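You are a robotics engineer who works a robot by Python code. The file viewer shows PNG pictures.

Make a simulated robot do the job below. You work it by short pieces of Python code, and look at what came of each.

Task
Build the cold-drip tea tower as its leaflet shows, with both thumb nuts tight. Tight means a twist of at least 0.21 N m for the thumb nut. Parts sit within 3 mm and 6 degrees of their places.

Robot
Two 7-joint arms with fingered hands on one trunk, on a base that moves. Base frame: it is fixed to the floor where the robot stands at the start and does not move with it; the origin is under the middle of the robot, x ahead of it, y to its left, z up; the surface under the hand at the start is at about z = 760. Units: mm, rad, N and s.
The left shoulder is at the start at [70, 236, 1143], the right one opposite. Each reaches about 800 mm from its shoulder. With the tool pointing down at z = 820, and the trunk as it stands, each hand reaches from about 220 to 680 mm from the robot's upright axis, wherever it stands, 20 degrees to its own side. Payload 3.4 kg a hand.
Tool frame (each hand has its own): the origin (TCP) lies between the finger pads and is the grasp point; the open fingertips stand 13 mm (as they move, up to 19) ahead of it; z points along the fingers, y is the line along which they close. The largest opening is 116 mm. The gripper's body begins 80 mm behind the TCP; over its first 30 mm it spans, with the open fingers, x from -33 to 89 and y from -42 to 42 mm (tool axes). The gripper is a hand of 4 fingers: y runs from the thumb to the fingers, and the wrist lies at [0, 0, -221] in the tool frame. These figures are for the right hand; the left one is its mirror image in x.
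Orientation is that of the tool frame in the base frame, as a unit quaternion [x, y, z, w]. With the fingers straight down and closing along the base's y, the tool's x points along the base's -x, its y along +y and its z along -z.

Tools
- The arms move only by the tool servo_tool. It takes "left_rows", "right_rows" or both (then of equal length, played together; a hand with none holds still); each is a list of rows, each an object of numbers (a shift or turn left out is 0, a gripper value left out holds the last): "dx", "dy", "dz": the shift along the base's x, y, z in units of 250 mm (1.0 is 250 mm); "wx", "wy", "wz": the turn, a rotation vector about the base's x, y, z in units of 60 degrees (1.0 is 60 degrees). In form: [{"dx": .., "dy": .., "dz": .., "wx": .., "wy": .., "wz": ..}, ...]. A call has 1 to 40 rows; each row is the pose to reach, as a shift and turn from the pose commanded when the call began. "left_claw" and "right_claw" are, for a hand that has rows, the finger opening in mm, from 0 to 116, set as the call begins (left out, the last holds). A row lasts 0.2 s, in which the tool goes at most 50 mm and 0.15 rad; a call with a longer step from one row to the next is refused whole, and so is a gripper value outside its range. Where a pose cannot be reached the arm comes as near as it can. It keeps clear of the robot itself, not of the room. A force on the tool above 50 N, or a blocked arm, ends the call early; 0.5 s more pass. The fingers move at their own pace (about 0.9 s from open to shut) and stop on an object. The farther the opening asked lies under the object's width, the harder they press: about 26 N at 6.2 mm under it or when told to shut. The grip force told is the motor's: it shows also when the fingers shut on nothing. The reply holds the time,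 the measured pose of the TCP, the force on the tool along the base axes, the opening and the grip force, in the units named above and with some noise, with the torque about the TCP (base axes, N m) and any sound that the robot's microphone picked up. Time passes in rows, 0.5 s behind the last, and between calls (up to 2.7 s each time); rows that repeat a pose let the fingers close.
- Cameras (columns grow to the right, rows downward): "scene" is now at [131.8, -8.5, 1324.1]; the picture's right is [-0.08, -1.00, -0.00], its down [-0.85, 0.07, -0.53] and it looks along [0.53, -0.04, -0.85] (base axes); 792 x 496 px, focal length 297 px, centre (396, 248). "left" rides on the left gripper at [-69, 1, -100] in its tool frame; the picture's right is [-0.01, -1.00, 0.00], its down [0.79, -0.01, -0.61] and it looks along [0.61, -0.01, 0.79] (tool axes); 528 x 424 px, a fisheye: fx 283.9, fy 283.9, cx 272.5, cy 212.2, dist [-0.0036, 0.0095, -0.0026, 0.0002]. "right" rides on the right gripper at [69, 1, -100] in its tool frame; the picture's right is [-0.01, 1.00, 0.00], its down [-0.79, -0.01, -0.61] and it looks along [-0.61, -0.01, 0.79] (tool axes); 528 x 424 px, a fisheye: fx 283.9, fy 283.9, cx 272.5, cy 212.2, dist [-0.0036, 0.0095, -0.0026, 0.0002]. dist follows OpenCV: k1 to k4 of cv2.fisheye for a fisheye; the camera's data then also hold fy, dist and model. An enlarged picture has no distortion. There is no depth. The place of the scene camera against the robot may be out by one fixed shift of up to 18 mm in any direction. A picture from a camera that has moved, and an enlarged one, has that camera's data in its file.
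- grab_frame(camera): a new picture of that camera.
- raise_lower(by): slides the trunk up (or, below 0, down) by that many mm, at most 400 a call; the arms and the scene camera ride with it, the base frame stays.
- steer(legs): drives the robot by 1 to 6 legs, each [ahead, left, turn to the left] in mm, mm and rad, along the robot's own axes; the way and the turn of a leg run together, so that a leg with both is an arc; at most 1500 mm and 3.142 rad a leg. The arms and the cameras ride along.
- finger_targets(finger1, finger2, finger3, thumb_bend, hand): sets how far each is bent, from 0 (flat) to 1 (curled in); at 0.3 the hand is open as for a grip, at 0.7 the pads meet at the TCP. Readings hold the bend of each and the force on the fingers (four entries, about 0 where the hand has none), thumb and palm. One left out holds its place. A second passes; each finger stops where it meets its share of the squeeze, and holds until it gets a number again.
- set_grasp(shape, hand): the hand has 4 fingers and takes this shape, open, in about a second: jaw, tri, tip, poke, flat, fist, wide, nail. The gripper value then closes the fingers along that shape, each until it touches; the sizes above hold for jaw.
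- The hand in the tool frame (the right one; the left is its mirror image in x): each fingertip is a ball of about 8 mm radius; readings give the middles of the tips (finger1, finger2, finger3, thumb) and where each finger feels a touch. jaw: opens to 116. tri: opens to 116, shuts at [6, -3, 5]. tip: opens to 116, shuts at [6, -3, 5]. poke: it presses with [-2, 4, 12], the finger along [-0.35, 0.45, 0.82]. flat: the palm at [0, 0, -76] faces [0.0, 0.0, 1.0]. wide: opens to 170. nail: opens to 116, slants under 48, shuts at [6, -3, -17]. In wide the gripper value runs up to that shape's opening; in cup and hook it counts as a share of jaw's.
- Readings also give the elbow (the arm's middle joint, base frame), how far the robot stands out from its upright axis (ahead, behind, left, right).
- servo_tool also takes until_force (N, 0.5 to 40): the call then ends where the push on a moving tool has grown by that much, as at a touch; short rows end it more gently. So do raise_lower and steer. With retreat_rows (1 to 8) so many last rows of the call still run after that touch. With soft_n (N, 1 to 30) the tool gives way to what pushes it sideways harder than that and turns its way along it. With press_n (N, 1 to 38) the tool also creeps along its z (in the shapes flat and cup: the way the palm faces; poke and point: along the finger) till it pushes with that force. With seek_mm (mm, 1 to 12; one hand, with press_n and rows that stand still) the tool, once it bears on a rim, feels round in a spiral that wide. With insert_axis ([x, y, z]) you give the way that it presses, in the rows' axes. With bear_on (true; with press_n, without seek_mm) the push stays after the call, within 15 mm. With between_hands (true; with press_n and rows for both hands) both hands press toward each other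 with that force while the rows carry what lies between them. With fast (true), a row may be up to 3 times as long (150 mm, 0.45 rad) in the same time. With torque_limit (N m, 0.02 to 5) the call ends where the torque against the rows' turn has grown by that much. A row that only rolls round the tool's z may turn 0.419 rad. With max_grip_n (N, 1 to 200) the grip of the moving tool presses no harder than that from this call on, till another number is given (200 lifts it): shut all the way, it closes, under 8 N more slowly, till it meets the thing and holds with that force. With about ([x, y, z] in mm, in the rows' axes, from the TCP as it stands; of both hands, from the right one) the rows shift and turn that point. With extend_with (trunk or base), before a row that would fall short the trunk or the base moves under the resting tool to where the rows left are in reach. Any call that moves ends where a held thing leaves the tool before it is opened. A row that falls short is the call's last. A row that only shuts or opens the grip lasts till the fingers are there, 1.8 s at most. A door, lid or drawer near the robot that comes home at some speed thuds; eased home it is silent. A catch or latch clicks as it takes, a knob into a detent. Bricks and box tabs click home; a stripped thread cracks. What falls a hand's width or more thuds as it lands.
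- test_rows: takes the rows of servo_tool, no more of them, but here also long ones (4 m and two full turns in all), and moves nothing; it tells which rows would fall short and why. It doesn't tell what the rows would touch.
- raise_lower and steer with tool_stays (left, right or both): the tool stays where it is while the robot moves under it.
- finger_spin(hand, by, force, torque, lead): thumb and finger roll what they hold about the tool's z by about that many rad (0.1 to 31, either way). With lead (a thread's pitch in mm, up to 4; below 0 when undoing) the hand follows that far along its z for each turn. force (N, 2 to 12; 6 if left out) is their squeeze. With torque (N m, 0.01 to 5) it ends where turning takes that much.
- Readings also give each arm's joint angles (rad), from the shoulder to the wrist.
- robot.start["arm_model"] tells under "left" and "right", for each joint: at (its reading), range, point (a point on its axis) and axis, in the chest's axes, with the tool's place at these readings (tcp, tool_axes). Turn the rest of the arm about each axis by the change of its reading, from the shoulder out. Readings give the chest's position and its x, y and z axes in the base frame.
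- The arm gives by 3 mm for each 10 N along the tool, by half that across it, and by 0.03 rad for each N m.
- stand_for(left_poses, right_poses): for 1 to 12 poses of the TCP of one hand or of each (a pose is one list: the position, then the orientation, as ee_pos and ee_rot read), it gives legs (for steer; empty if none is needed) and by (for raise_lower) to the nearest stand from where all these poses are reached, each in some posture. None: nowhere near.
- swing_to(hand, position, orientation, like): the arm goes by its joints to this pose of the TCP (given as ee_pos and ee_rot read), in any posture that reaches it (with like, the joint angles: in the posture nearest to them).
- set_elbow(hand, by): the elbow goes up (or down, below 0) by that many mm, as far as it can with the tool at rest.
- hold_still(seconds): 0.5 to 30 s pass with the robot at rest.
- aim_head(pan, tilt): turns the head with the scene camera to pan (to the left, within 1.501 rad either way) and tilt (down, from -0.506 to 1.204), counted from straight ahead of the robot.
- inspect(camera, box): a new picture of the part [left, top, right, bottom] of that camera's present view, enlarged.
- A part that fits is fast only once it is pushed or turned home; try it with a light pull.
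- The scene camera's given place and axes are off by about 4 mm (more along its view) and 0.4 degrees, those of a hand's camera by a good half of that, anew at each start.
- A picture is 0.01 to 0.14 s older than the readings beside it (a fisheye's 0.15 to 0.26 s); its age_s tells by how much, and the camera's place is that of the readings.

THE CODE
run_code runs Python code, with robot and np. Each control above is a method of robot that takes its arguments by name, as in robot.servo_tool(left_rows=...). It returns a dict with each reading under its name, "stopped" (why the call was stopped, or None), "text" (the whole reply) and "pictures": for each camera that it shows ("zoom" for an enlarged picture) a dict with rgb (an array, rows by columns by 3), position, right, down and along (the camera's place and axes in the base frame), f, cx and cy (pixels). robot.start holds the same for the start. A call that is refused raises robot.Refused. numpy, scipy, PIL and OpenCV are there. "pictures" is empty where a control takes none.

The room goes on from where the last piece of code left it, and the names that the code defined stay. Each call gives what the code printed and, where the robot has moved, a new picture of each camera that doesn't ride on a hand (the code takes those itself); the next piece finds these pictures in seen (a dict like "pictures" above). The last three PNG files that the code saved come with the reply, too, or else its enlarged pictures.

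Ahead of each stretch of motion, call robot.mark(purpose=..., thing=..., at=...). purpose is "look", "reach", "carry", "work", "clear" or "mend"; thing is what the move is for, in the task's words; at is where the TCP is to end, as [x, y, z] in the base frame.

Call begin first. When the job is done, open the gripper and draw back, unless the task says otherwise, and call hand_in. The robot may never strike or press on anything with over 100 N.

Request:
begin()

```text
The code runs in /workdir/runs/start0.
time: 0.0
left_ee_pos: [409.0, -39.1, 1071.4]
left_ee_rot: [0.0, 1.0, 0.002, 0.0]
left_wrist_force: [-0.3, -0.3, -1.0]
left_torque: [0.0, 0.0, -0.03]
left_grip_width: 115.9
left_gripper_force: 0.1
left_shape: jaw
left_bend: [0.3, 0.3, 0.3, 0.3]
left_finger forces: [0.0, 0.0, 0.1, 0.0, 0.1, 0.0]
left_fingertips: [[-18.6, 66.1, 5.7], [19.0, 66.1, 5.1], [19.4, -65.1, 5.4], [-18.4, -65.9, 4.8]]
left_joint angles: [1.759, 0.138, -1.311, 1.517, -1.393, 1.861, -0.141]
left_elbow: [338.2, 246.0, 1201.9]
right_ee_pos: [342.0, -344.7, 1027.2]
right_ee_rot: [0.0, 1.0, 0.001, -0.001]
right_wrist_force: [-0.1, -0.2, 0.0]
right_torque: [-0.01, 0.02, 0.02]
right_grip_width: 116.1
right_gripper_force: 0.1
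right_shape: jaw
right_bend: [0.3, 0.3, 0.3, 0.3]
right_finger forces: [0.1, 0.0, 0.1, 0.0, 0.0, 0.0]
right_fingertips: [[19.6, 65.3, 5.8], [-19.0, 65.5, 4.8], [-19.6, -66.4, 4.9], [18.6, -66.6, 5.1]]
right_joint angles: [0.068, 1.653, 0.276, 2.22, -1.293, 1.791, 2.258]
right_elbow: [93.3, -508.5, 1177.5]
trunk travel left (down, up): [-650.0, 290.0]
robot x, y, heading: [-0.5, 0.2, -0.0]
stands out: [505.0, 263.0, 307.0, 577.0]
chest position: [3.0, -3.1, 1141.7]
chest axes: [[1.0, 0.0, -0.0023], [0.0, 1.0, 0.0015], [0.0023, -0.0015, 1.0]]
head pan, tilt: [-0.082, 1.012]
at 0 s; pictures: scene
```

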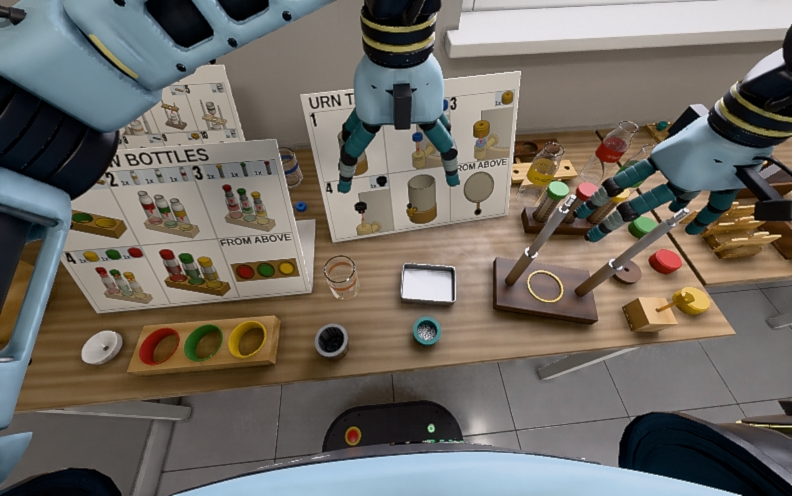

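```python
from PIL import Image
import os
print(robot.start.keys())
print(robot.start['text'][:300])
p=robot.start['pictures']['scene']
print({k:(v if k!='rgb' else v.shape) for k,v in p.items()})
def save(pic,name,scale=1):
    im=Image.fromarray(np.asarray(pic['rgb']).astype(np.uint8))
    if scale!=1: im=im.resize((int(im.width*scale),int(im.height*scale)),Image.LANCZOS)
    im.save(name)
def zoom(cam,box,name=None):
    r=robot.inspect(camera=cam,box=box)
    z=r['pictures']['zoom']
    if name: save(z,name)
    return z
z1=zoom('scene',[60,50,330,330],'z1.png')
z2=zoom('scene',[290,50,540,260],'z2.png')
z3=zoom('scene',[480,110,792,350],'z3.png')
print({k:(v if k!='rgb' else v.shape) for k,v in z1.items()})
print(robot.start['arm_model'])
```

```text
dict_keys(['stopped', 'text', 'time', 'left_ee_pos', 'left_ee_rot', 'left_wrist_force', 'left_torque', 'left_grip_width', 'left_gripper_force', 'left_shape', 'left_bend', 'left_finger forces', 'left_fingertips', 'left_joint angles', 'left_elbow', 'right_ee_pos', 'right_ee_rot', 'right_wrist_force', 'right_torque', 'right_grip_width', 'right_gripper_force', 'right_shape', 'right_bend', 'right_finger forces', 'right_fingertips', 'right_joint angles', 'right_elbow', 'trunk travel left (down, up)', 'robot x, y, heading', 'stands out', 'chest position', 'chest axes', 'head pan, tilt', 'pictures', 'arm_model'])
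time: 0.0
left_ee_pos: [409.0, -39.1, 1071.4]
left_ee_rot: [0.0, 1.0, 0.002, 0.0]
left_wrist_force: [-0.3, -0.3, -1.0]
left_torque: [0.0, 0.0, -0.03]
left_grip_width: 115.9
left_gripper_force: 0.1
left_shape: jaw
left_bend: [0.3, 0.3, 0.3, 0.3]
left_finger forces: [0.0, 0.0, 0.1, 0.0, 0.1, 0.0]
left
{'position': array([ 131.8,   -8.5, 1324.1]), 'right': array([-0.0826, -0.9966, -0.0013]), 'down': array([-0.8463,  0.0708, -0.528 ]), 'along': array([ 0.5263, -0.0425, -0.8492]), 'f': 297.0, 'cx': 396.0, 'cy': 248.0, 'age_s': 0.025, 'rgb': (496, 792, 3)}
{'position': array([ 131.8,   -8.5, 1324.1]), 'right': array([-0.0826, -0.9966, -0.0013]), 'down': array([-0.8463,  0.0708, -0.528 ]), 'along': array([ 0.5263, -0.0425, -0.8492]), 'f': 526.2, 'cx': 701.5, 'cy': 350.7, 'age_s': 0.025, 'rgb': (496, 792, 3)}
{'left': {'at': [1.75999, 0.13753, -1.31144, 1.51704, -1.39312, 1.8607, -0.1412], 'range': [[-1.15192, 2.96706], [-0.40143, 2.56563], [-2.56563, 2.56563], [0.03491, 2.51327], [-2.86234, 2.86234], [-2.00713, 2.00713], [-3.00197, 3.00197]], 'point': [[67.4, 170.9, 0.0], [67.4, 237.8, -0.1], [147.2, 249.1, 15.3], [335.7, 247.9, 59.4], [376.4, 161.3, 92.3], [403.9, -34.4, 151.8], [404.1, -34.5, 96.8]], 'axis': [[0.0, -1.0, 0.0015], [-0.1903, 0.0015, 0.9817], [-0.9725, -0.1374, -0.1883], [0.2184, -0.2554, -0.9418], [-0.1334, 0.9483, -0.2881], [0.9901, 0.1404, 0.0038], [-0.0041, 0.0018, 1.0]], 'slides': [False, False, False, False, False, False, False], 'tcp': [404.8, -34.8, -69.7], 'tool_axes': [[-1.0, 0.0003, -0.0041], [0.0003, 1.0, -0.0018], [0.0041, -0.0018, -1.0]]}, 'right': {'at': [0.06894, 1.65248, 0.27541, 2.21971, -1.29329, 1.79088, 2.25811], 'range': [[-1.15192, 2.96706], [-0.40143, 2.56563], [-2.56563, 2.56563], [0.03491, 2.51327], [-2.86234, 2.86234], [-2.00713, 2.00713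], [-3.00197, 3.00197]], 'point': [[67.4, -167.5, 0.5], [67.4, -234.4, 0.6], [66.9, -316.1, 7.4], [92.8, -506.3, 33.0], [182.1, -468.4, 62.1], [337.5, -340.4, 107.4], [337.6, -340.5, 52.5]], 'axis': [[0.0, -1.0, 0.0015], [-0.9975, -0.0001, -0.0711], [-0.0058, -0.9965, 0.0829], [-0.3394, 0.0799, 0.9372], [0.7529, 0.6203, 0.2198], [-0.6352, 0.7723, -0.0036], [0.0035, -0.0018, -1.0]], 'slides': [False, False, False, False, False, False, False], 'tcp': [338.2, -340.8, -114.0], 'tool_axes': [[-1.0, -0.001, -0.0035], [-0.001, 1.0, -0.0018], [0.0035, -0.0018, -1.0]]}}
at 0 s; pictures: z1.png, z2.png, z3.png
```

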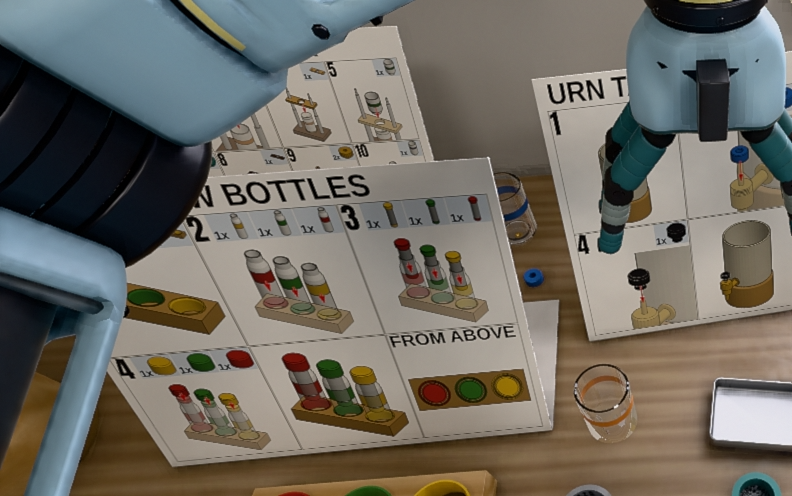

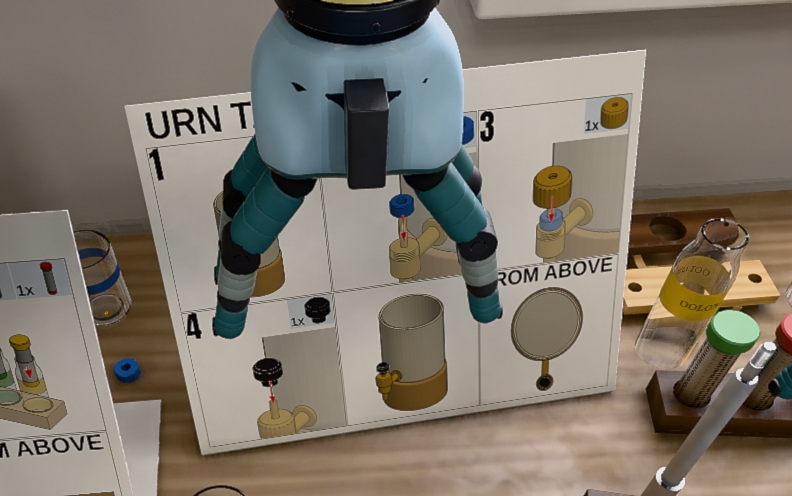

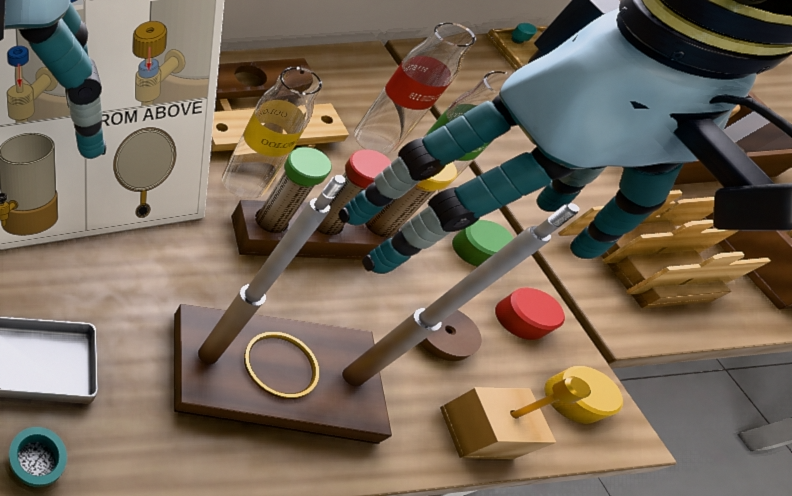

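```python
def grab(cam,name=None,scale=1):
    r=robot.grab_frame(camera=cam)
    z=r['pictures'][cam]
    if name: save(z,name,scale)
    return z
l=grab('left','l.png',2); r=grab('right','r.png',2)
print({k:(v if k!='rgb' else v.shape) for k,v in l.items()})
print({k:(v if k!='rgb' else v.shape) for k,v in r.items()})
z=zoom('scene',[110,55,260,155],'z1.png')
```

```text
{'position': array([ 480.7,  -36.7, 1172.5]), 'right': array([ 8.4e-03, -1.0e+00, -5.0e-04]), 'down': array([-0.7939, -0.007 ,  0.608 ]), 'along': array([-0.608 , -0.0047, -0.7939]), 'f': 283.9, 'cx': 272.5, 'cy': 212.2, 'fy': 283.9, 'dist': array([-0.0036,  0.0095, -0.0026,  0.0002]), 'model': 'fisheye', 'age_s': 0.217, 'rgb': (424, 528, 3)}
{'position': array([ 272.5, -342.1, 1126. ]), 'right': array([0.008, 1.   , 0.002]), 'down': array([ 0.7961, -0.0076,  0.6051]), 'along': array([ 0.6051, -0.0033, -0.7961]), 'f': 283.9, 'cx': 272.5, 'cy': 212.2, 'fy': 283.9, 'dist': array([-0.0036,  0.0095, -0.0026,  0.0002]), 'model': 'fisheye', 'age_s': 0.185, 'rgb': (424, 528, 3)}
at 0 s; pictures: l.png, r.png, z1.png
```

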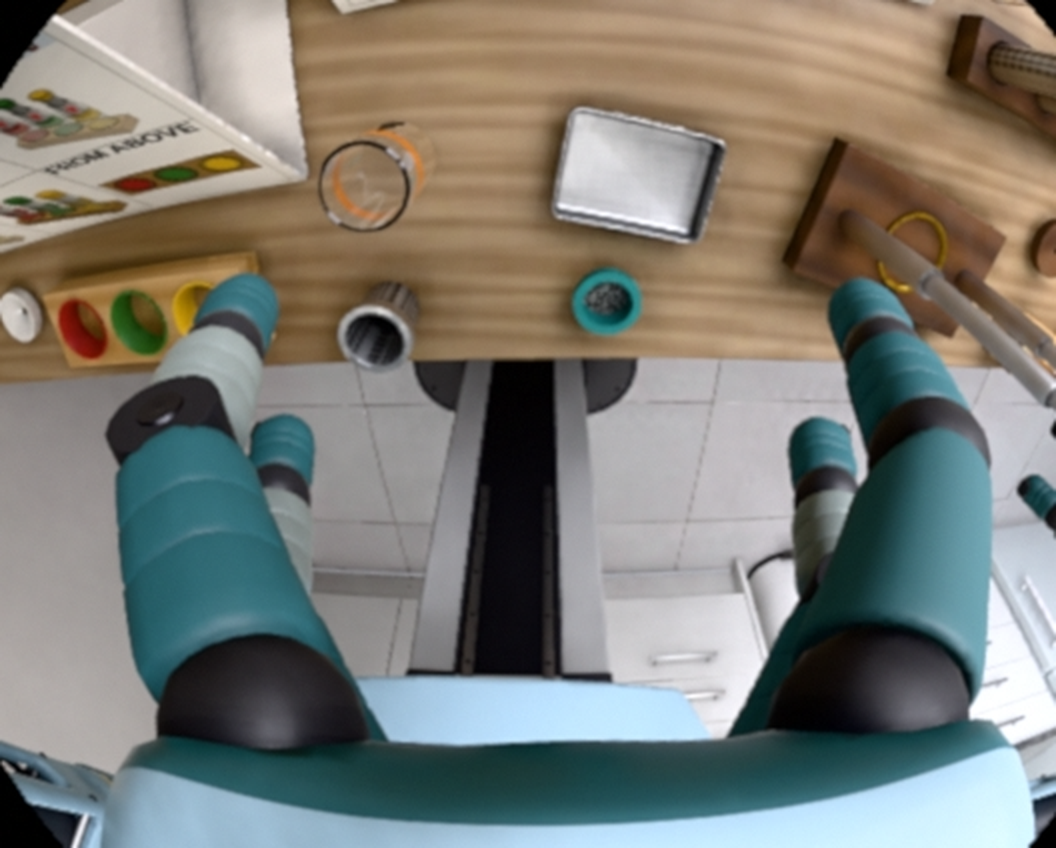

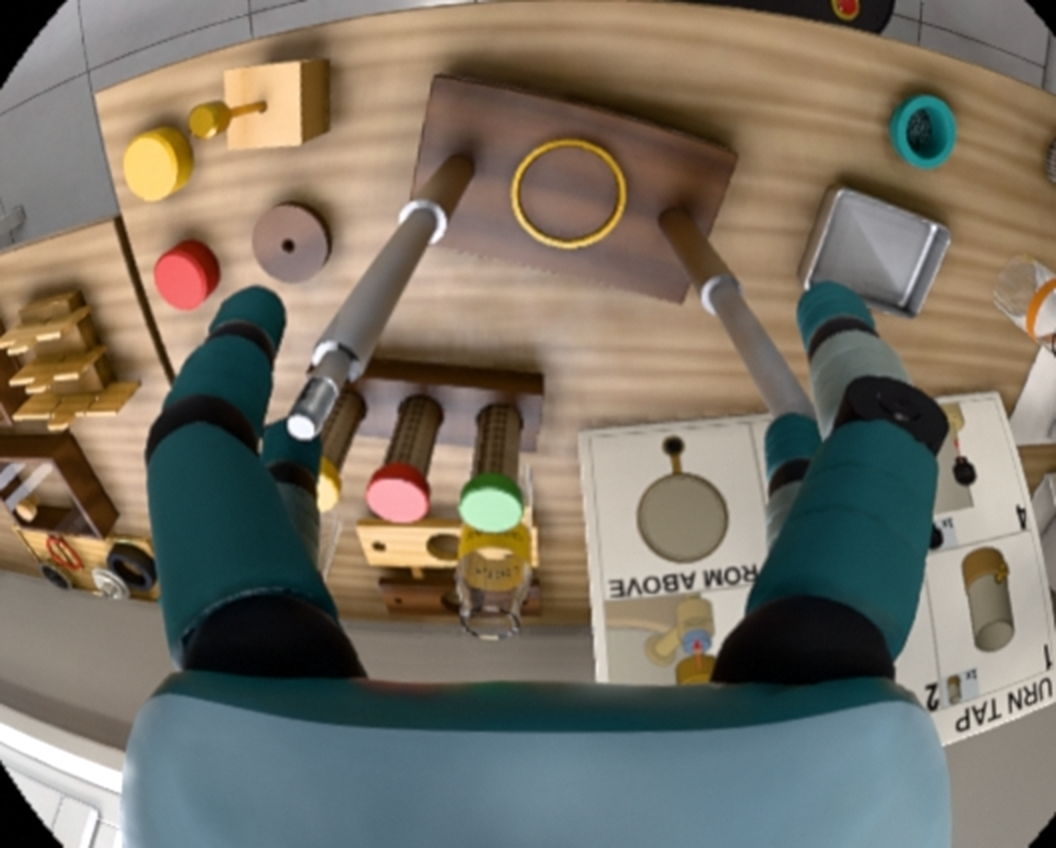

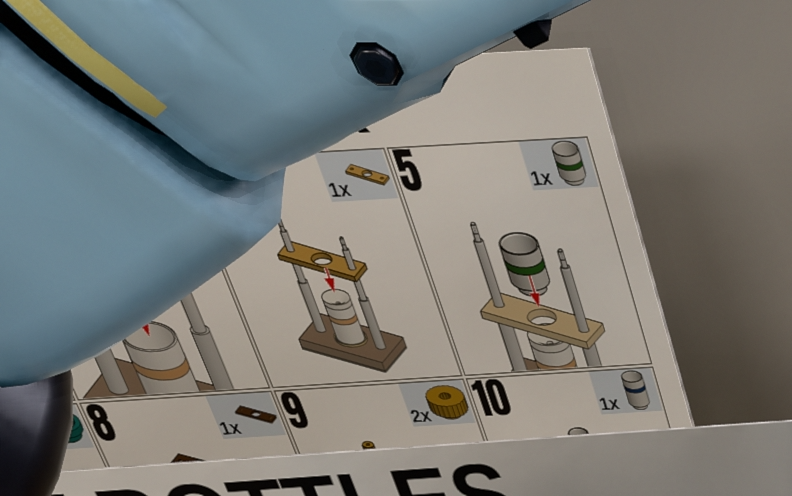

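```python
import cv2
from scipy.spatial.transform import Rotation as Rot
def ray(pic,u,v):
    if pic.get('model')=='fisheye':
        K=np.array([[pic['f'],0,pic['cx']],[0,pic['fy'],pic['cy']],[0,0,1.]])
        x=(u-pic['cx'])/pic['f']; y=(v-pic['cy'])/pic['fy']
        td=np.hypot(x,y); k=pic['dist']; th=td
        for _ in range(20):
            th=td/(1+k[0]*th**2+k[1]*th**4+k[2]*th**6+k[3]*th**8)
        s=np.sin(th)/td if td>1e-9 else 1
        d=np.array([x*s,y*s,np.cos(th)])
    else:
        d=np.array([(u-pic['cx'])/pic['f'],(v-pic['cy'])/pic['f'],1.])
    w=d[0]*np.array(pic['right'])+d[1]*np.array(pic['down'])+d[2]*np.array(pic['along'])
    return np.array(pic['position'],float),w/np.linalg.norm(w)
def onz(pic,u,v,z):
    o,d=ray(pic,u,v); return o+d*(z-o[2])/d[2]
def proj(pic,P):
    q=np.array(P,float)-np.array(pic['position'])
    c=np.array([q@pic['right'],q@pic['down'],q@pic['along']])
    if pic.get('model')=='fisheye':
        r=np.hypot(c[0],c[1]); th=np.arctan2(r,c[2]); k=pic['dist']
        td=th*(1+k[0]*th**2+k[1]*th**4+k[2]*th**6+k[3]*th**8)
        s=td/r if r>1e-9 else 0
        return np.array([pic['cx']+pic['f']*c[0]*s,pic['cy']+pic['fy']*c[1]*s])
    return np.array([pic['cx']+pic['f']*c[0]/c[2],pic['cy']+pic['f']*c[1]/c[2]])
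def tri(obs):
    A=np.zeros((3,3));b=np.zeros(3);rs=[]
    for pic,u,v in obs:
        o,d=ray(pic,u,v);M=np.eye(3)-np.outer(d,d);A+=M;b+=M@o;rs.append((o,M))
    P=np.linalg.solve(A,b)
    return P,[round(float(np.linalg.norm(M@(P-o))),1) for o,M in rs]
np.set_printoptions(precision=1,suppress=True,linewidth=150)
S0=robot.start['pictures']['scene']; L0=l; R0=r
print('teal cup top',tri([(S0,427,331),(L0,607/2,301/2),(R0,923/2,131/2)]))
print('ring',tri([(S0,545,286),(L0,912/2,252/2),(R0,569/2,193/2)]))
print('rod R top',tri([(S0,686,211),(R0,303/2,426/2)]))
print('tablecorner',tri([(S0,736,334),(R0,96/2,95/2)]))
for n,(u,v) in dict(bottles_br=(313,293),bottles_bl=(97,313),urn_bl=(333,241),urn_br=(508,214),tableedge=(300,381),tablefar=(560,132),blueglass=(293,182),blueseal=(301,207),glass=(345,290),white=(102,348),grey=(332,346),tray=(428,285),shelf=(545,172),shelf2=(530,150)).items():
    print(n,onz(S0,u,v,760))
for z in (900,950,1000,1050):
    print(z,'bottles top right',onz(S0,276,139,z),'tea top right',onz(S0,225,65,z),'urn tl',onz(S0,302,94,z),'urn tr',onz(S0,521,71,z))
print(tri([(S0,276,139),(L0,55/2,18/2)]))
```

```text
teal cup top (array([291.2, -82.2, 767.9]), [3.8, 4.7, 2.1])
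ring (array([ 359. , -329.9,  781.1]), [5.8, 8.2, 2.7])
rod R top (array([ 342.9, -397. , 1028.5]), [2.9, 2.9])
tablecorner (array([ 242. , -696.4,  730.8]), [0.3, 0.3])
bottles_br [387.6 141.3 760. ]
bottles_bl [380.2 563.1 760. ]
urn_bl [512.  104.3 760. ]
urn_br [ 554.9 -313.3  760. ]
tableedge [222.3 153.3 760. ]
tablefar [ 842.7 -552.2  760. ]
blueglass [704.8 213.1 760. ]
blueseal [618.6 185.3 760. ]
glass [388.8  76.2 760. ]
white [309.5 523.8 760. ]
grey [277.8  99.4 760. ]
tray [385.7 -95.5 760. ]
shelf [ 685.4 -450.9  760. ]
shelf2 [ 773.3 -439.   760. ]
900 bottles top right [695.4 207.9 900. ] tea top right [1019.8  386.9  900. ] urn tl [862.9 165.7 900. ] urn tr [ 921.1 -408.1  900. ]
950 bottles top right [628.9 182.4 950. ] tea top right [915.1 340.3 950. ] urn tl [776.7 145.2 950. ] urn tr [ 828.1 -361.   950. ]
1000 bottles top right [ 562.5  156.9 1000. ] tea top right [ 810.4  293.6 1000. ] urn tl [ 690.5  124.6 1000. ] urn tr [ 735.  -313.9 1000. ]
1050 bottles top right [ 496.   131.4 1050. ] tea top right [ 705.7  247.  1050. ] urn tl [ 604.3  104.1 1050. ] urn tr [ 642.  -266.7 1050. ]
(array([ 527.7,  136.9, 1014.6]), [12.5, 12.5])
at 0 s; pictures: none, as the robot has not moved
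```

```python
z=zoom('scene',[290,240,470,360],'z1.png')
z=zoom('scene',[600,100,792,300],'z2.png')
z=zoom('scene',[0,200,240,420],'z3.png')
```

```text
at 0 s; pictures: z1.png, z2.png, z3.png
```

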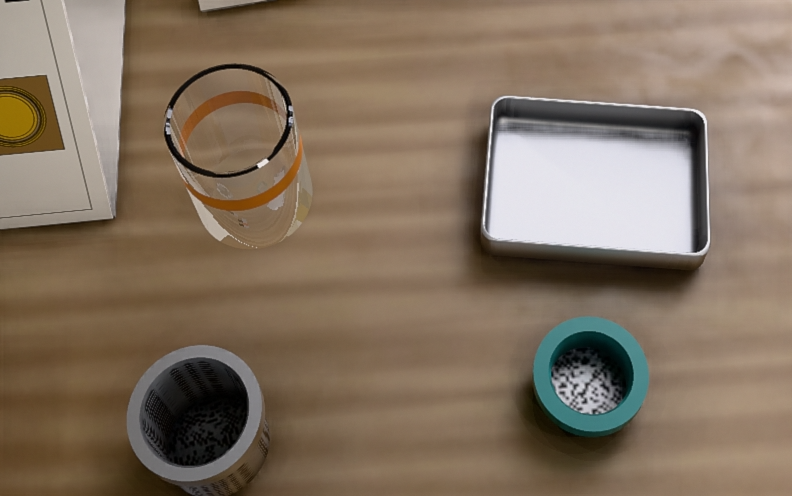

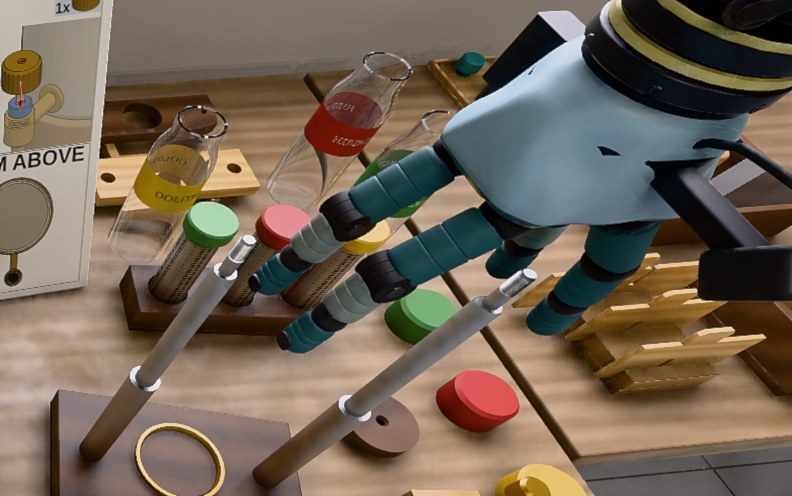

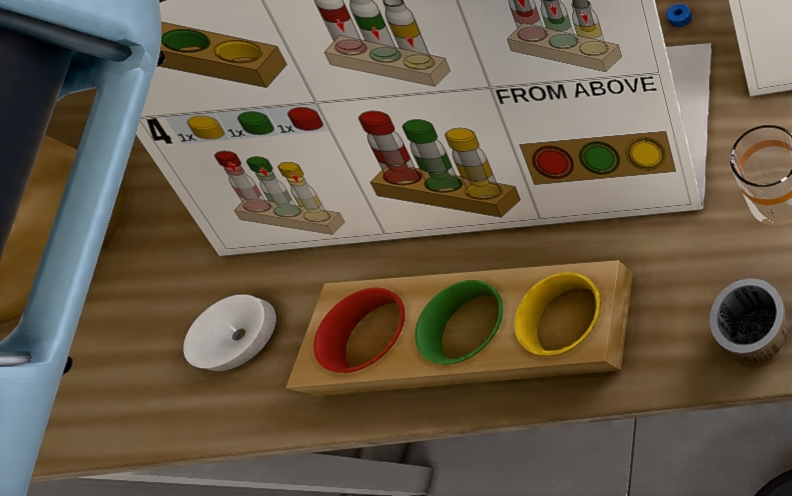

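```python
z=zoom('right',[150,170,310,330],'z1.png')
z=zoom('right',[0,130,110,320],'z2.png')
z=zoom('left',[140,40,380,200],'z3.png')
```

```text
at 0 s; pictures: z1.png, z2.png, z3.png
```

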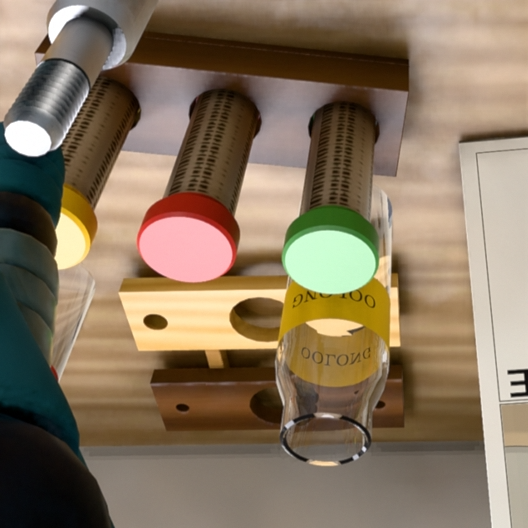

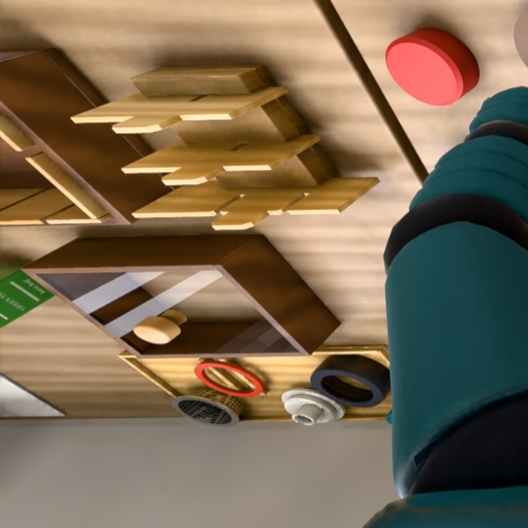

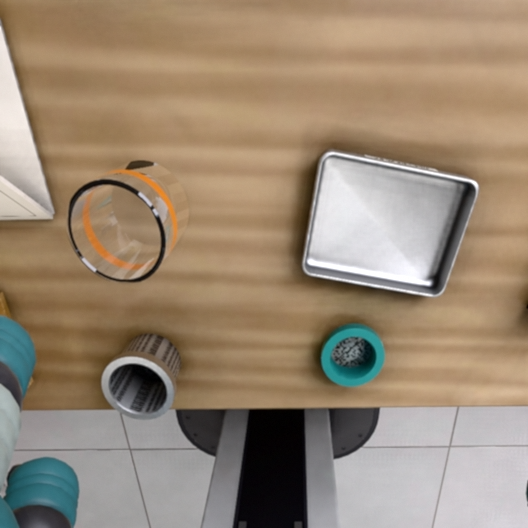

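```python
def brief(r,hands=('left','right')):
    print('t',r.get('time'),'stopped:',r.get('stopped'))
    for h in hands:
        if h+'_ee_pos' in r:
            print(' ',h,'pos',r[h+'_ee_pos'],'rot',r[h+'_ee_rot'],'F',r[h+'_wrist_force'],'T',r[h+'_torque'],'w',r[h+'_grip_width'],'gf',r[h+'_gripper_force'],'elbow',r[h+'_elbow'])
    print('  base',r.get('robot x, y, heading'),'trunk',r.get('trunk travel left (down, up)'))
    global last
    last=r
robot.mark(purpose='look',thing='leaflet of the cold-drip tea tower',at=[409,-39,1071])
r=robot.raise_lower(by=280,tool_stays='left'); brief(r)
r=robot.aim_head(pan=0.55,tilt=0.95); print(r['text']); last=r
```

```text
t 4.8 stopped: None
  left pos [409.4, -37.1, 1071.9] rot [0.0, 1.0, 0.002, -0.001] F [0.4, 0.1, 0.9] T [0.01, -0.01, 0.01] w 115.9 gf 0.1 elbow [334.4, 255.2, 1354.3]
  right pos [342.9, -344.5, 1306.5] rot [0.0, 1.0, 0.001, -0.001] F [0.3, 0.5, -0.2] T [0.0, -0.01, 0.05] w 116.1 gf 0.1 elbow [95.0, -509.3, 1453.7]
  base [-0.5, 0.2, -0.0] trunk [-930.0, 10.0]
time: 6.2
left_ee_pos: [409.4, -37.2, 1072.3]
left_ee_rot: [0.0, 1.0, 0.002, -0.001]
left_wrist_force: [0.7, 0.2, 0.0]
left_torque: [-0.01, 0.01, 0.02]
left_grip_width: 115.9
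left_gripper_force: 0.1
left_shape: jaw
left_bend: [0.3, 0.3, 0.3, 0.3]
left_finger forces: [0.0, 0.0, 0.0, 0.0, 0.1, 0.0]
left_fingertips: [[-18.6, 66.1, 5.7], [19.0, 66.1, 5.1], [19.4, -65.1, 5.4], [-18.4, -65.9, 4.8]]
left_joint angles: [1.328, 0.168, -1.703, 1.553, -1.812, 1.398, -0.148]
left_elbow: [334.4, 255.2, 1354.3]
right_ee_pos: [343.0, -344.6, 1306.7]
right_ee_rot: [0.0, 1.0, 0.001, -0.001]
right_wrist_force: [-1.1, -0.6, -0.5]
right_torque: [0.0, 0.03, 0.01]
right_grip_width: 116.1
right_gripper_force: 0.0
right_shape: jaw
right_bend: [0.3, 0.3, 0.3, 0.3]
right_finger forces: [0.1, 0.0, 0.1, 0.1, 0.0, 0.0]
right_fingertips: [[19.6, 65.3, 5.8], [-19.0, 65.5, 4.8], [-19.6, -66.4, 4.9], [18.6, -66.6, 5.1]]
right_joint angles: [0.07, 1.651, 0.278, 2.22, -1.29, 1.794, 2.26]
right_elbow: [95.0, -509.3, 1453.7]
trunk travel left (down, up): [-930.0, 10.0]
robot x, y, heading: [-0.5, 0.2, -0.0]
stands out: [505.0, 263.0, 310.0, 578.0]
chest position: [4.0, -1.5, 1422.3]
chest axes: [[1.0, 0.0, -0.0023], [0.0, 1.0, 0.0015], [0.0023, -0.0015, 1.0]]
head pan, tilt: [0.55, 0.951]
at 6 s; pictures: scene
```

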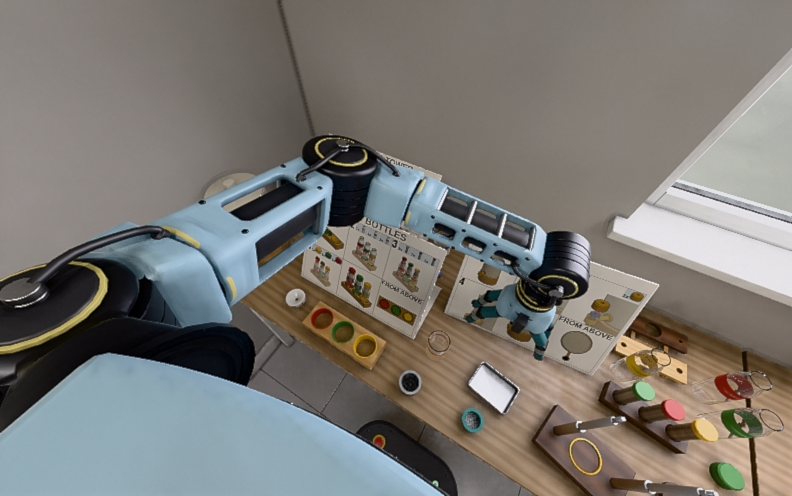

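```python
def qmat(q): return Rot.from_quat(q).as_matrix()
CMD={h:dict(p=np.array(last[h+'_ee_pos'],float),R=Rot.from_quat(last[h+'_ee_rot'])) for h in ('left','right')}
def sync(h,r=None):
    r=r or last
    CMD[h]=dict(p=np.array(r[h+'_ee_pos'],float),R=Rot.from_quat(r[h+'_ee_rot']))
def mkrows(p0,R0_,wps,step=40.,rstep=0.12,ease=True):
    """wps: list of (pos,Rot or None); smooth rows through them"""
    P=[np.array(p0,float)];Rs=[R0_]
    for p,R in wps:
        P.append(np.array(p,float) if p is not None else P[-1]);Rs.append(R if R is not None else Rs[-1])
    cost=[max(np.linalg.norm(P[i+1]-P[i])/step,(Rs[i+1]*Rs[i].inv()).magnitude()/rstep,1e-6) for i in range(len(wps))]
    rows=[]
    for i,c in enumerate(cost):
        n=int(np.ceil(c-1e-3)); n=max(n,1)
        ts=list(np.arange(1,n+1)/n)
        if ease and i==len(cost)-1 and c>1.5:
            n=int(np.ceil(c+0.8)); w=np.ones(n); w[-1]=0.45; w[-2]=0.8 if n>2 else 1
            ts=list(np.cumsum(w)/w.sum())
        rv=(Rs[i+1]*Rs[i].inv()).as_rotvec()
        for t in ts:
            p=P[i]+t*(P[i+1]-P[i]); R=Rot.from_rotvec(rv*t)*Rs[i]
            rows.append(row(p-P[0],(R*Rs[0].inv()).as_rotvec()))
    return rows,P[-1],Rs[-1]
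def row(d,w=(0,0,0)):
    d=np.array(d,float)/250; w=np.array(w,float)/(np.pi/3)
    return dict(dx=float(d[0]),dy=float(d[1]),dz=float(d[2]),wx=float(w[0]),wy=float(w[1]),wz=float(w[2]))
def move(h,wps,claw=None,step=40.,rstep=0.12,test=False,quiet=False,ease=True,**kw):
    rows,p,R=mkrows(CMD[h]['p'],CMD[h]['R'],wps,step,rstep,ease)
    a={h+'_rows':rows}
    if test:
        r=robot.test_rows(**a); print(r['text']); return r
    if claw is not None: a[h+'_claw']=claw
    r=robot.servo_tool(**a,**kw)
    global last; last=r
    if r['stopped'] or np.linalg.norm(np.array(r[h+'_ee_pos'])-p)>6 or any(k in kw for k in('press_n','soft_n')): sync(h,r)
    else: CMD[h]=dict(p=p,R=R)
    if not quiet: brief(r,(h,))
    for ln in r['text'].split('\n'):
        if not any(ln.startswith(k) for k in ('time','left_','right_','trunk travel','robot x','stands out','chest','head pan')): print('   >',ln)
    return r
move('left',[([250,270,970],None)],test=True)
robot.mark(purpose='look',thing='leaflet of the cold-drip tea tower',at=[250,270,970])
r=move('left',[([250,270,970],None)])
```

```text
every row is in reach
left fingertips at the last pose, as now bent (base frame): [[268.0, 336.0, 965.0], [230.0, 336.0, 965.0], [230.0, 204.0, 965.0], [268.0, 204.0, 965.0]]
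t 9.1 stopped: None
  left pos [249.8, 269.7, 970.4] rot [0.0, 1.0, 0.002, -0.001] F [0.2, -0.4, 0.4] T [0.01, -0.02, 0.03] w 115.9 gf 0.0 elbow [152.5, 494.0, 1373.8]
  base [-0.5, 0.2, -0.0] trunk [-930.0, 10.0]
   > left joints allow a turn about the tool's z of: [2.793, -3.316]
at 9 s; pictures: scene
```

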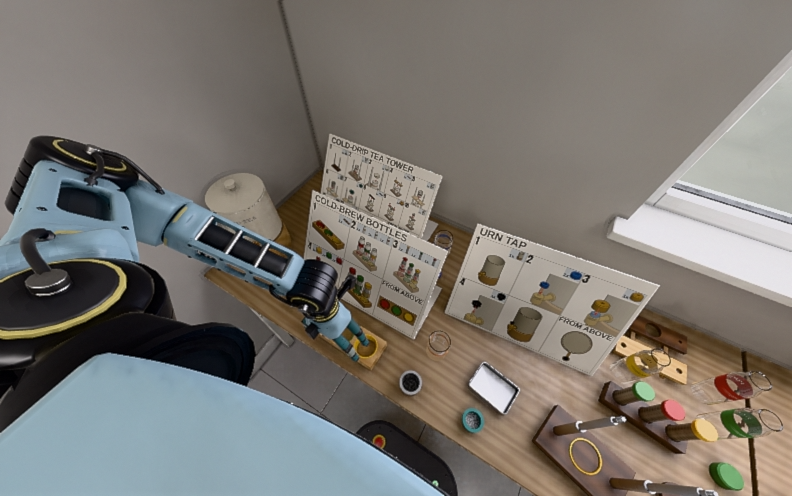

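```python
S1=seen['scene']
z=zoom('scene',[305,125,465,260],'z1.png')
z=zoom('scene',[320,140,400,215],'z2.png')
z=zoom('scene',[375,160,460,255],'z3.png')
```

```text
at 9 s; pictures: z1.png, z2.png, z3.png
```

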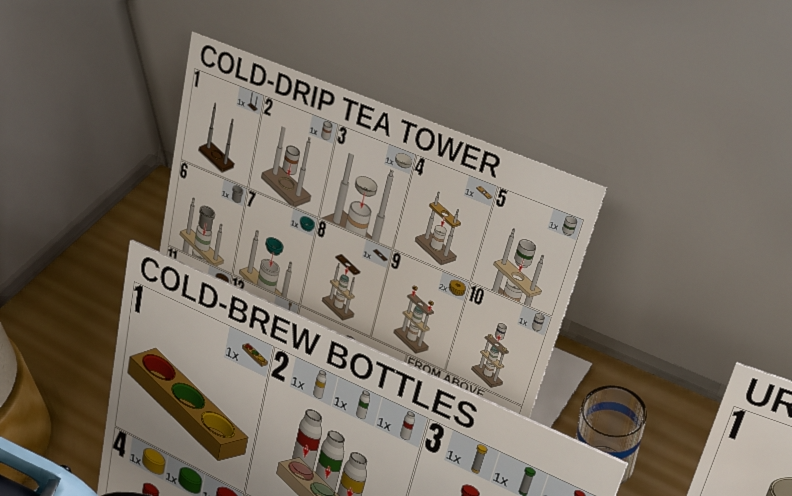

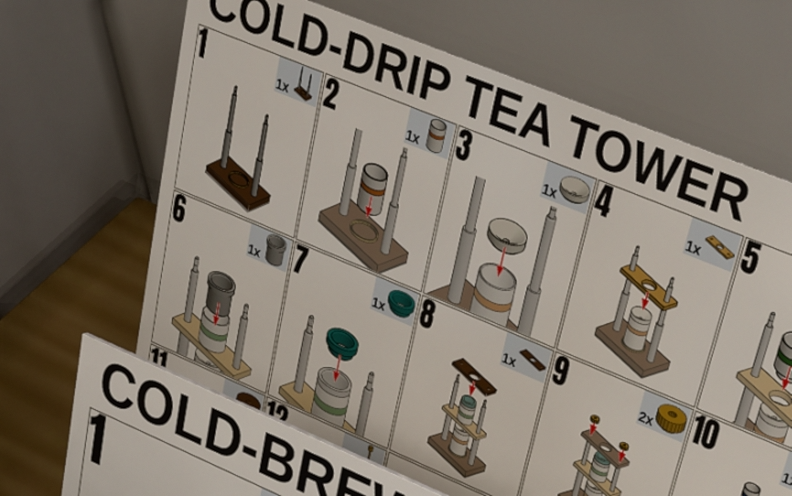

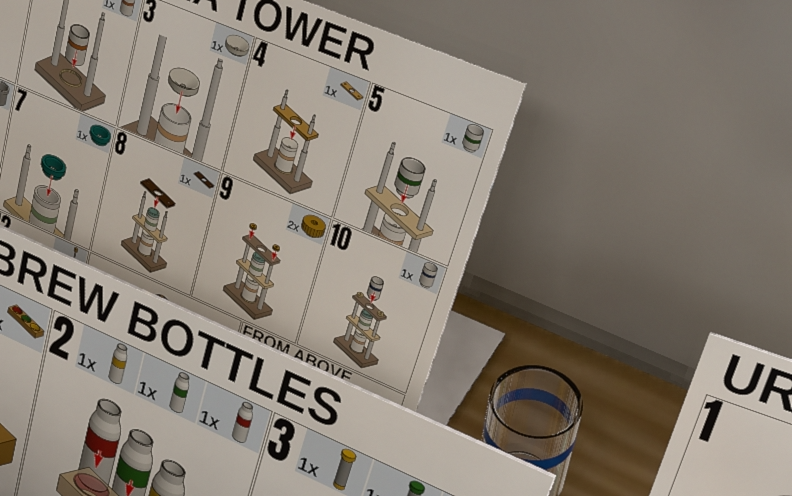

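```python
z=zoom('scene',[590,290,792,440],'z1.png')
z=zoom('scene',[190,160,350,300],'z2.png')
l=grab('left');r_=grab('right','r.png',2)
R1=r_;L1=l
```

```text
at 9 s; pictures: z1.png, z2.png, r.png
```

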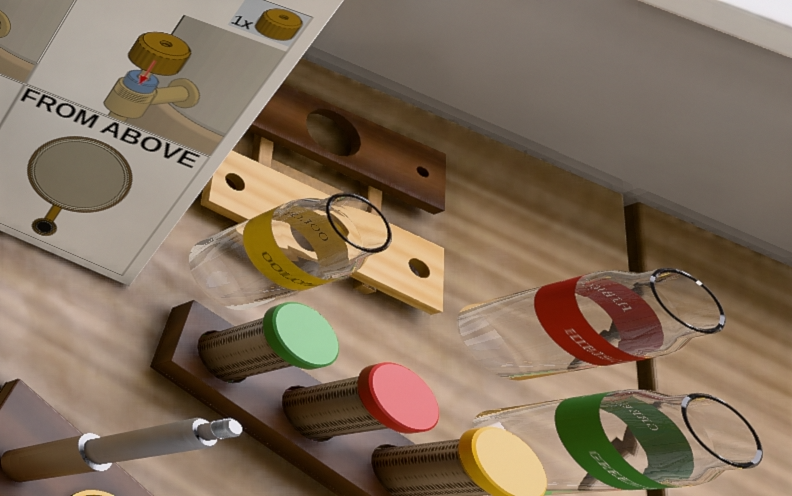

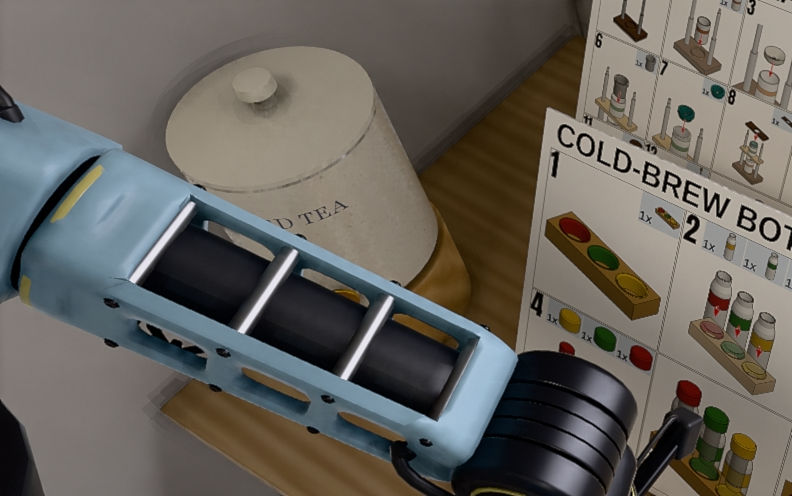

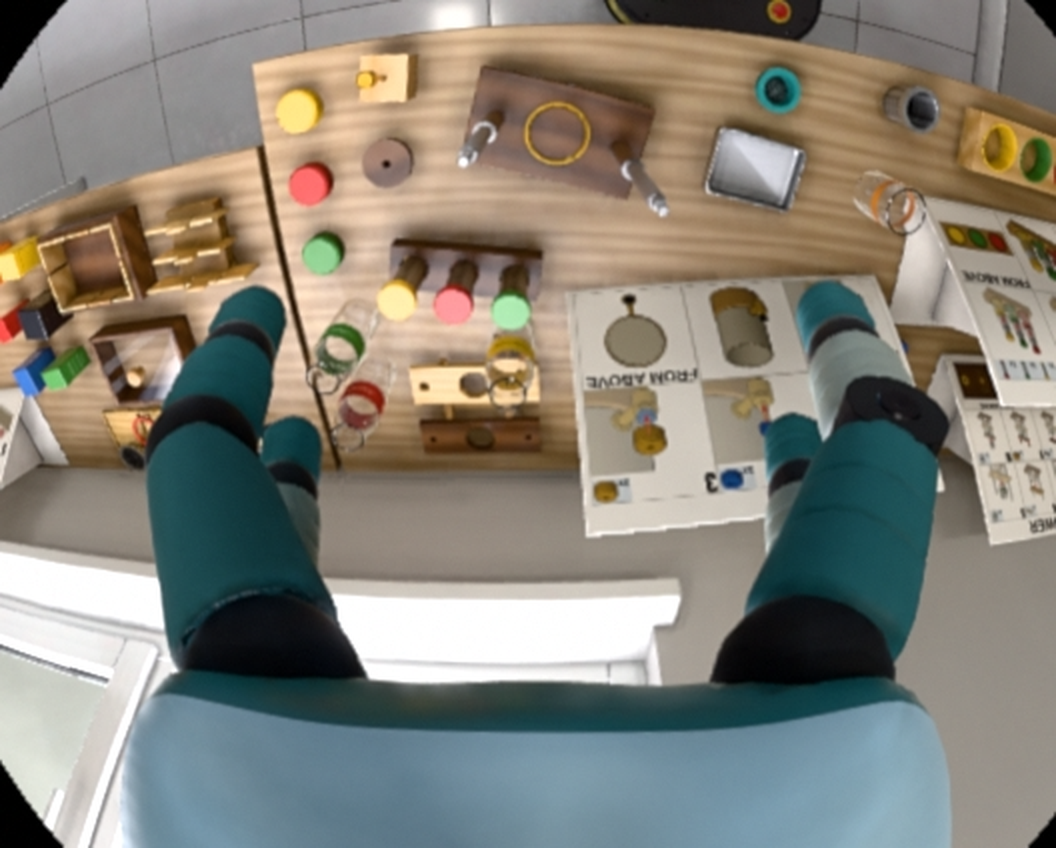

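```python
z=zoom('right',[440,150,528,280],'z1.png')
z=zoom('right',[0,80,150,250],'z2.png')
z=zoom('right',[110,10,290,130],'z3.png')
```

```text
at 9 s; pictures: z1.png, z2.png, z3.png
```

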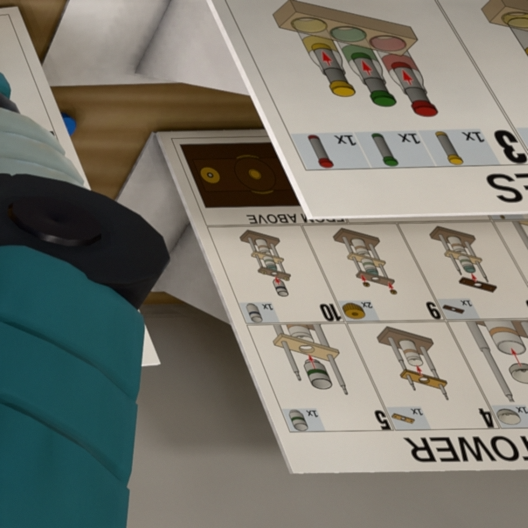

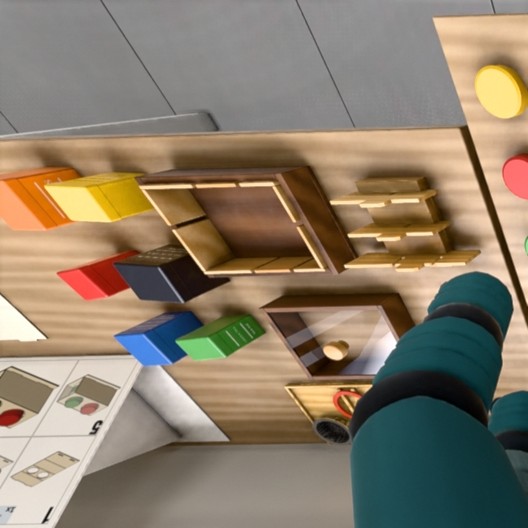

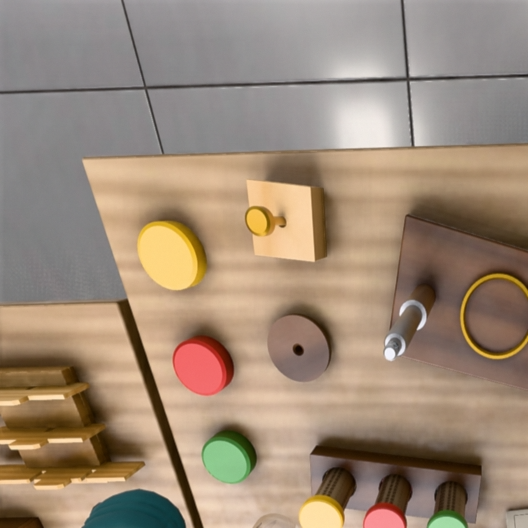

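```python
RD=Rot.from_quat([0,1,0,0])
def ori(yaw=0,tilt=0,roll=0):
    """down pose, tilted forward by tilt (deg), then turned about base z by yaw; roll about own z first"""
    return Rot.from_euler('z',yaw,degrees=True)*Rot.from_euler('y',-tilt,degrees=True)*RD*Rot.from_euler('z',roll,degrees=True)
print(ori(0,30).as_matrix().round(2).tolist())
wp=[([380,320,1090],ori(0,13)),([570,370,1130],ori(0,30))]
move('left',wp,test=True)
robot.mark(purpose='look',thing='leaflet steps 11 and 12, and parts hidden behind the leaflets',at=[570,370,1130])
r=move('left',wp)
L2=grab('left','l.png',2)
```

```text
[[-0.87, 0.0, 0.5], [0.0, 1.0, 0.0], [-0.5, 0.0, -0.87]]
every row is in reach
left fingertips at the last pose, as now bent (base frame): [[588.0, 436.0, 1135.0], [555.0, 436.0, 1116.0], [555.0, 304.0, 1116.0], [588.0, 304.0, 1135.0]]
t 11.9 stopped: None
  left pos [569.3, 370.8, 1131.1] rot [0.002, 0.966, -0.001, 0.259] F [-0.2, 0.1, -0.4] T [0.02, 0.0, 0.01] w 115.9 gf 0.0 elbow [188.0, 484.0, 1410.4]
  base [-0.5, 0.2, -0.0] trunk [-930.0, 10.0]
   > left joints allow a turn about the tool's z of: [2.094, -4.014]
at 12 s; pictures: scene, l.png
```

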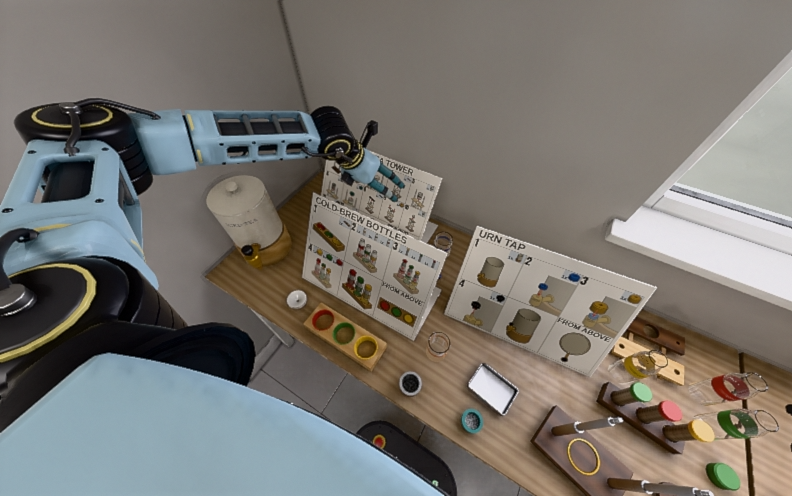

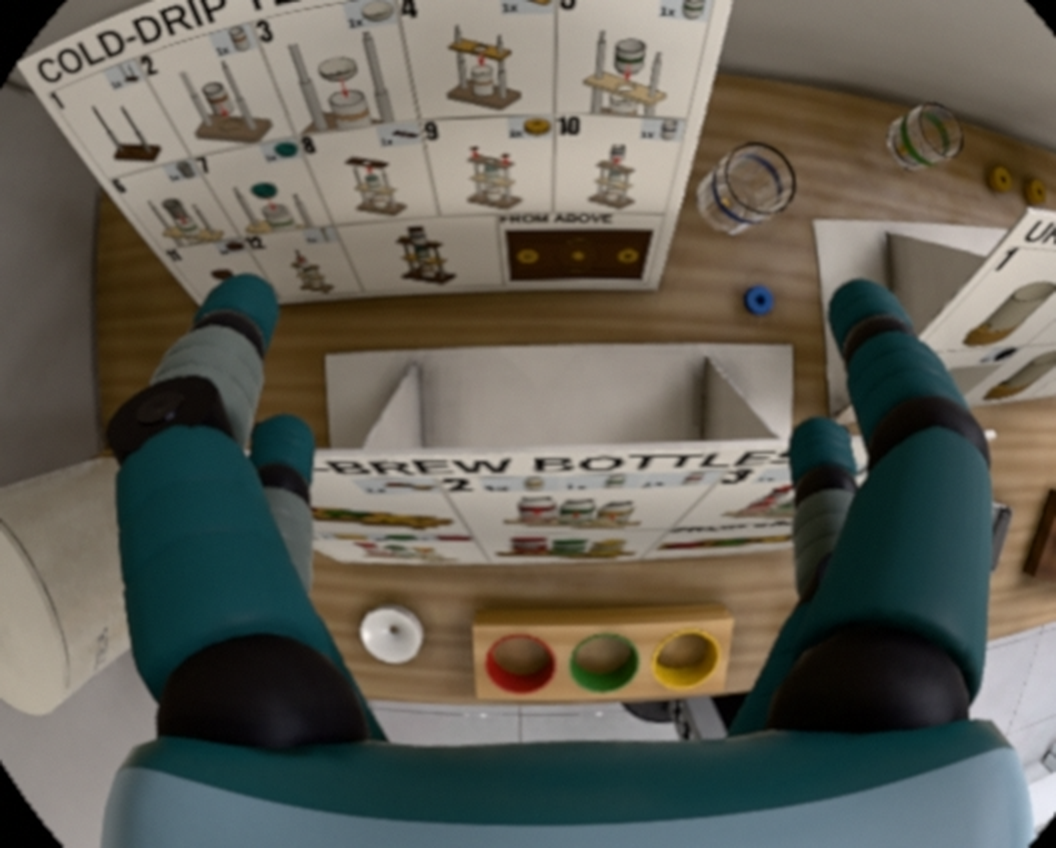

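```python
S2=seen['scene']
zA=zoom('left',[70,70,180,160],'z1.png')
zB=zoom('left',[170,95,260,150],'z2.png')
zC=zoom('left',[245,95,335,150],'z3.png')
for n in ('z1.png','z2.png','z3.png'):
    im=Image.open(n); im.resize((im.width*2,im.height*2),Image.LANCZOS).save(n)
```

```text
at 12 s; pictures: z1.png, z2.png, z3.png
```

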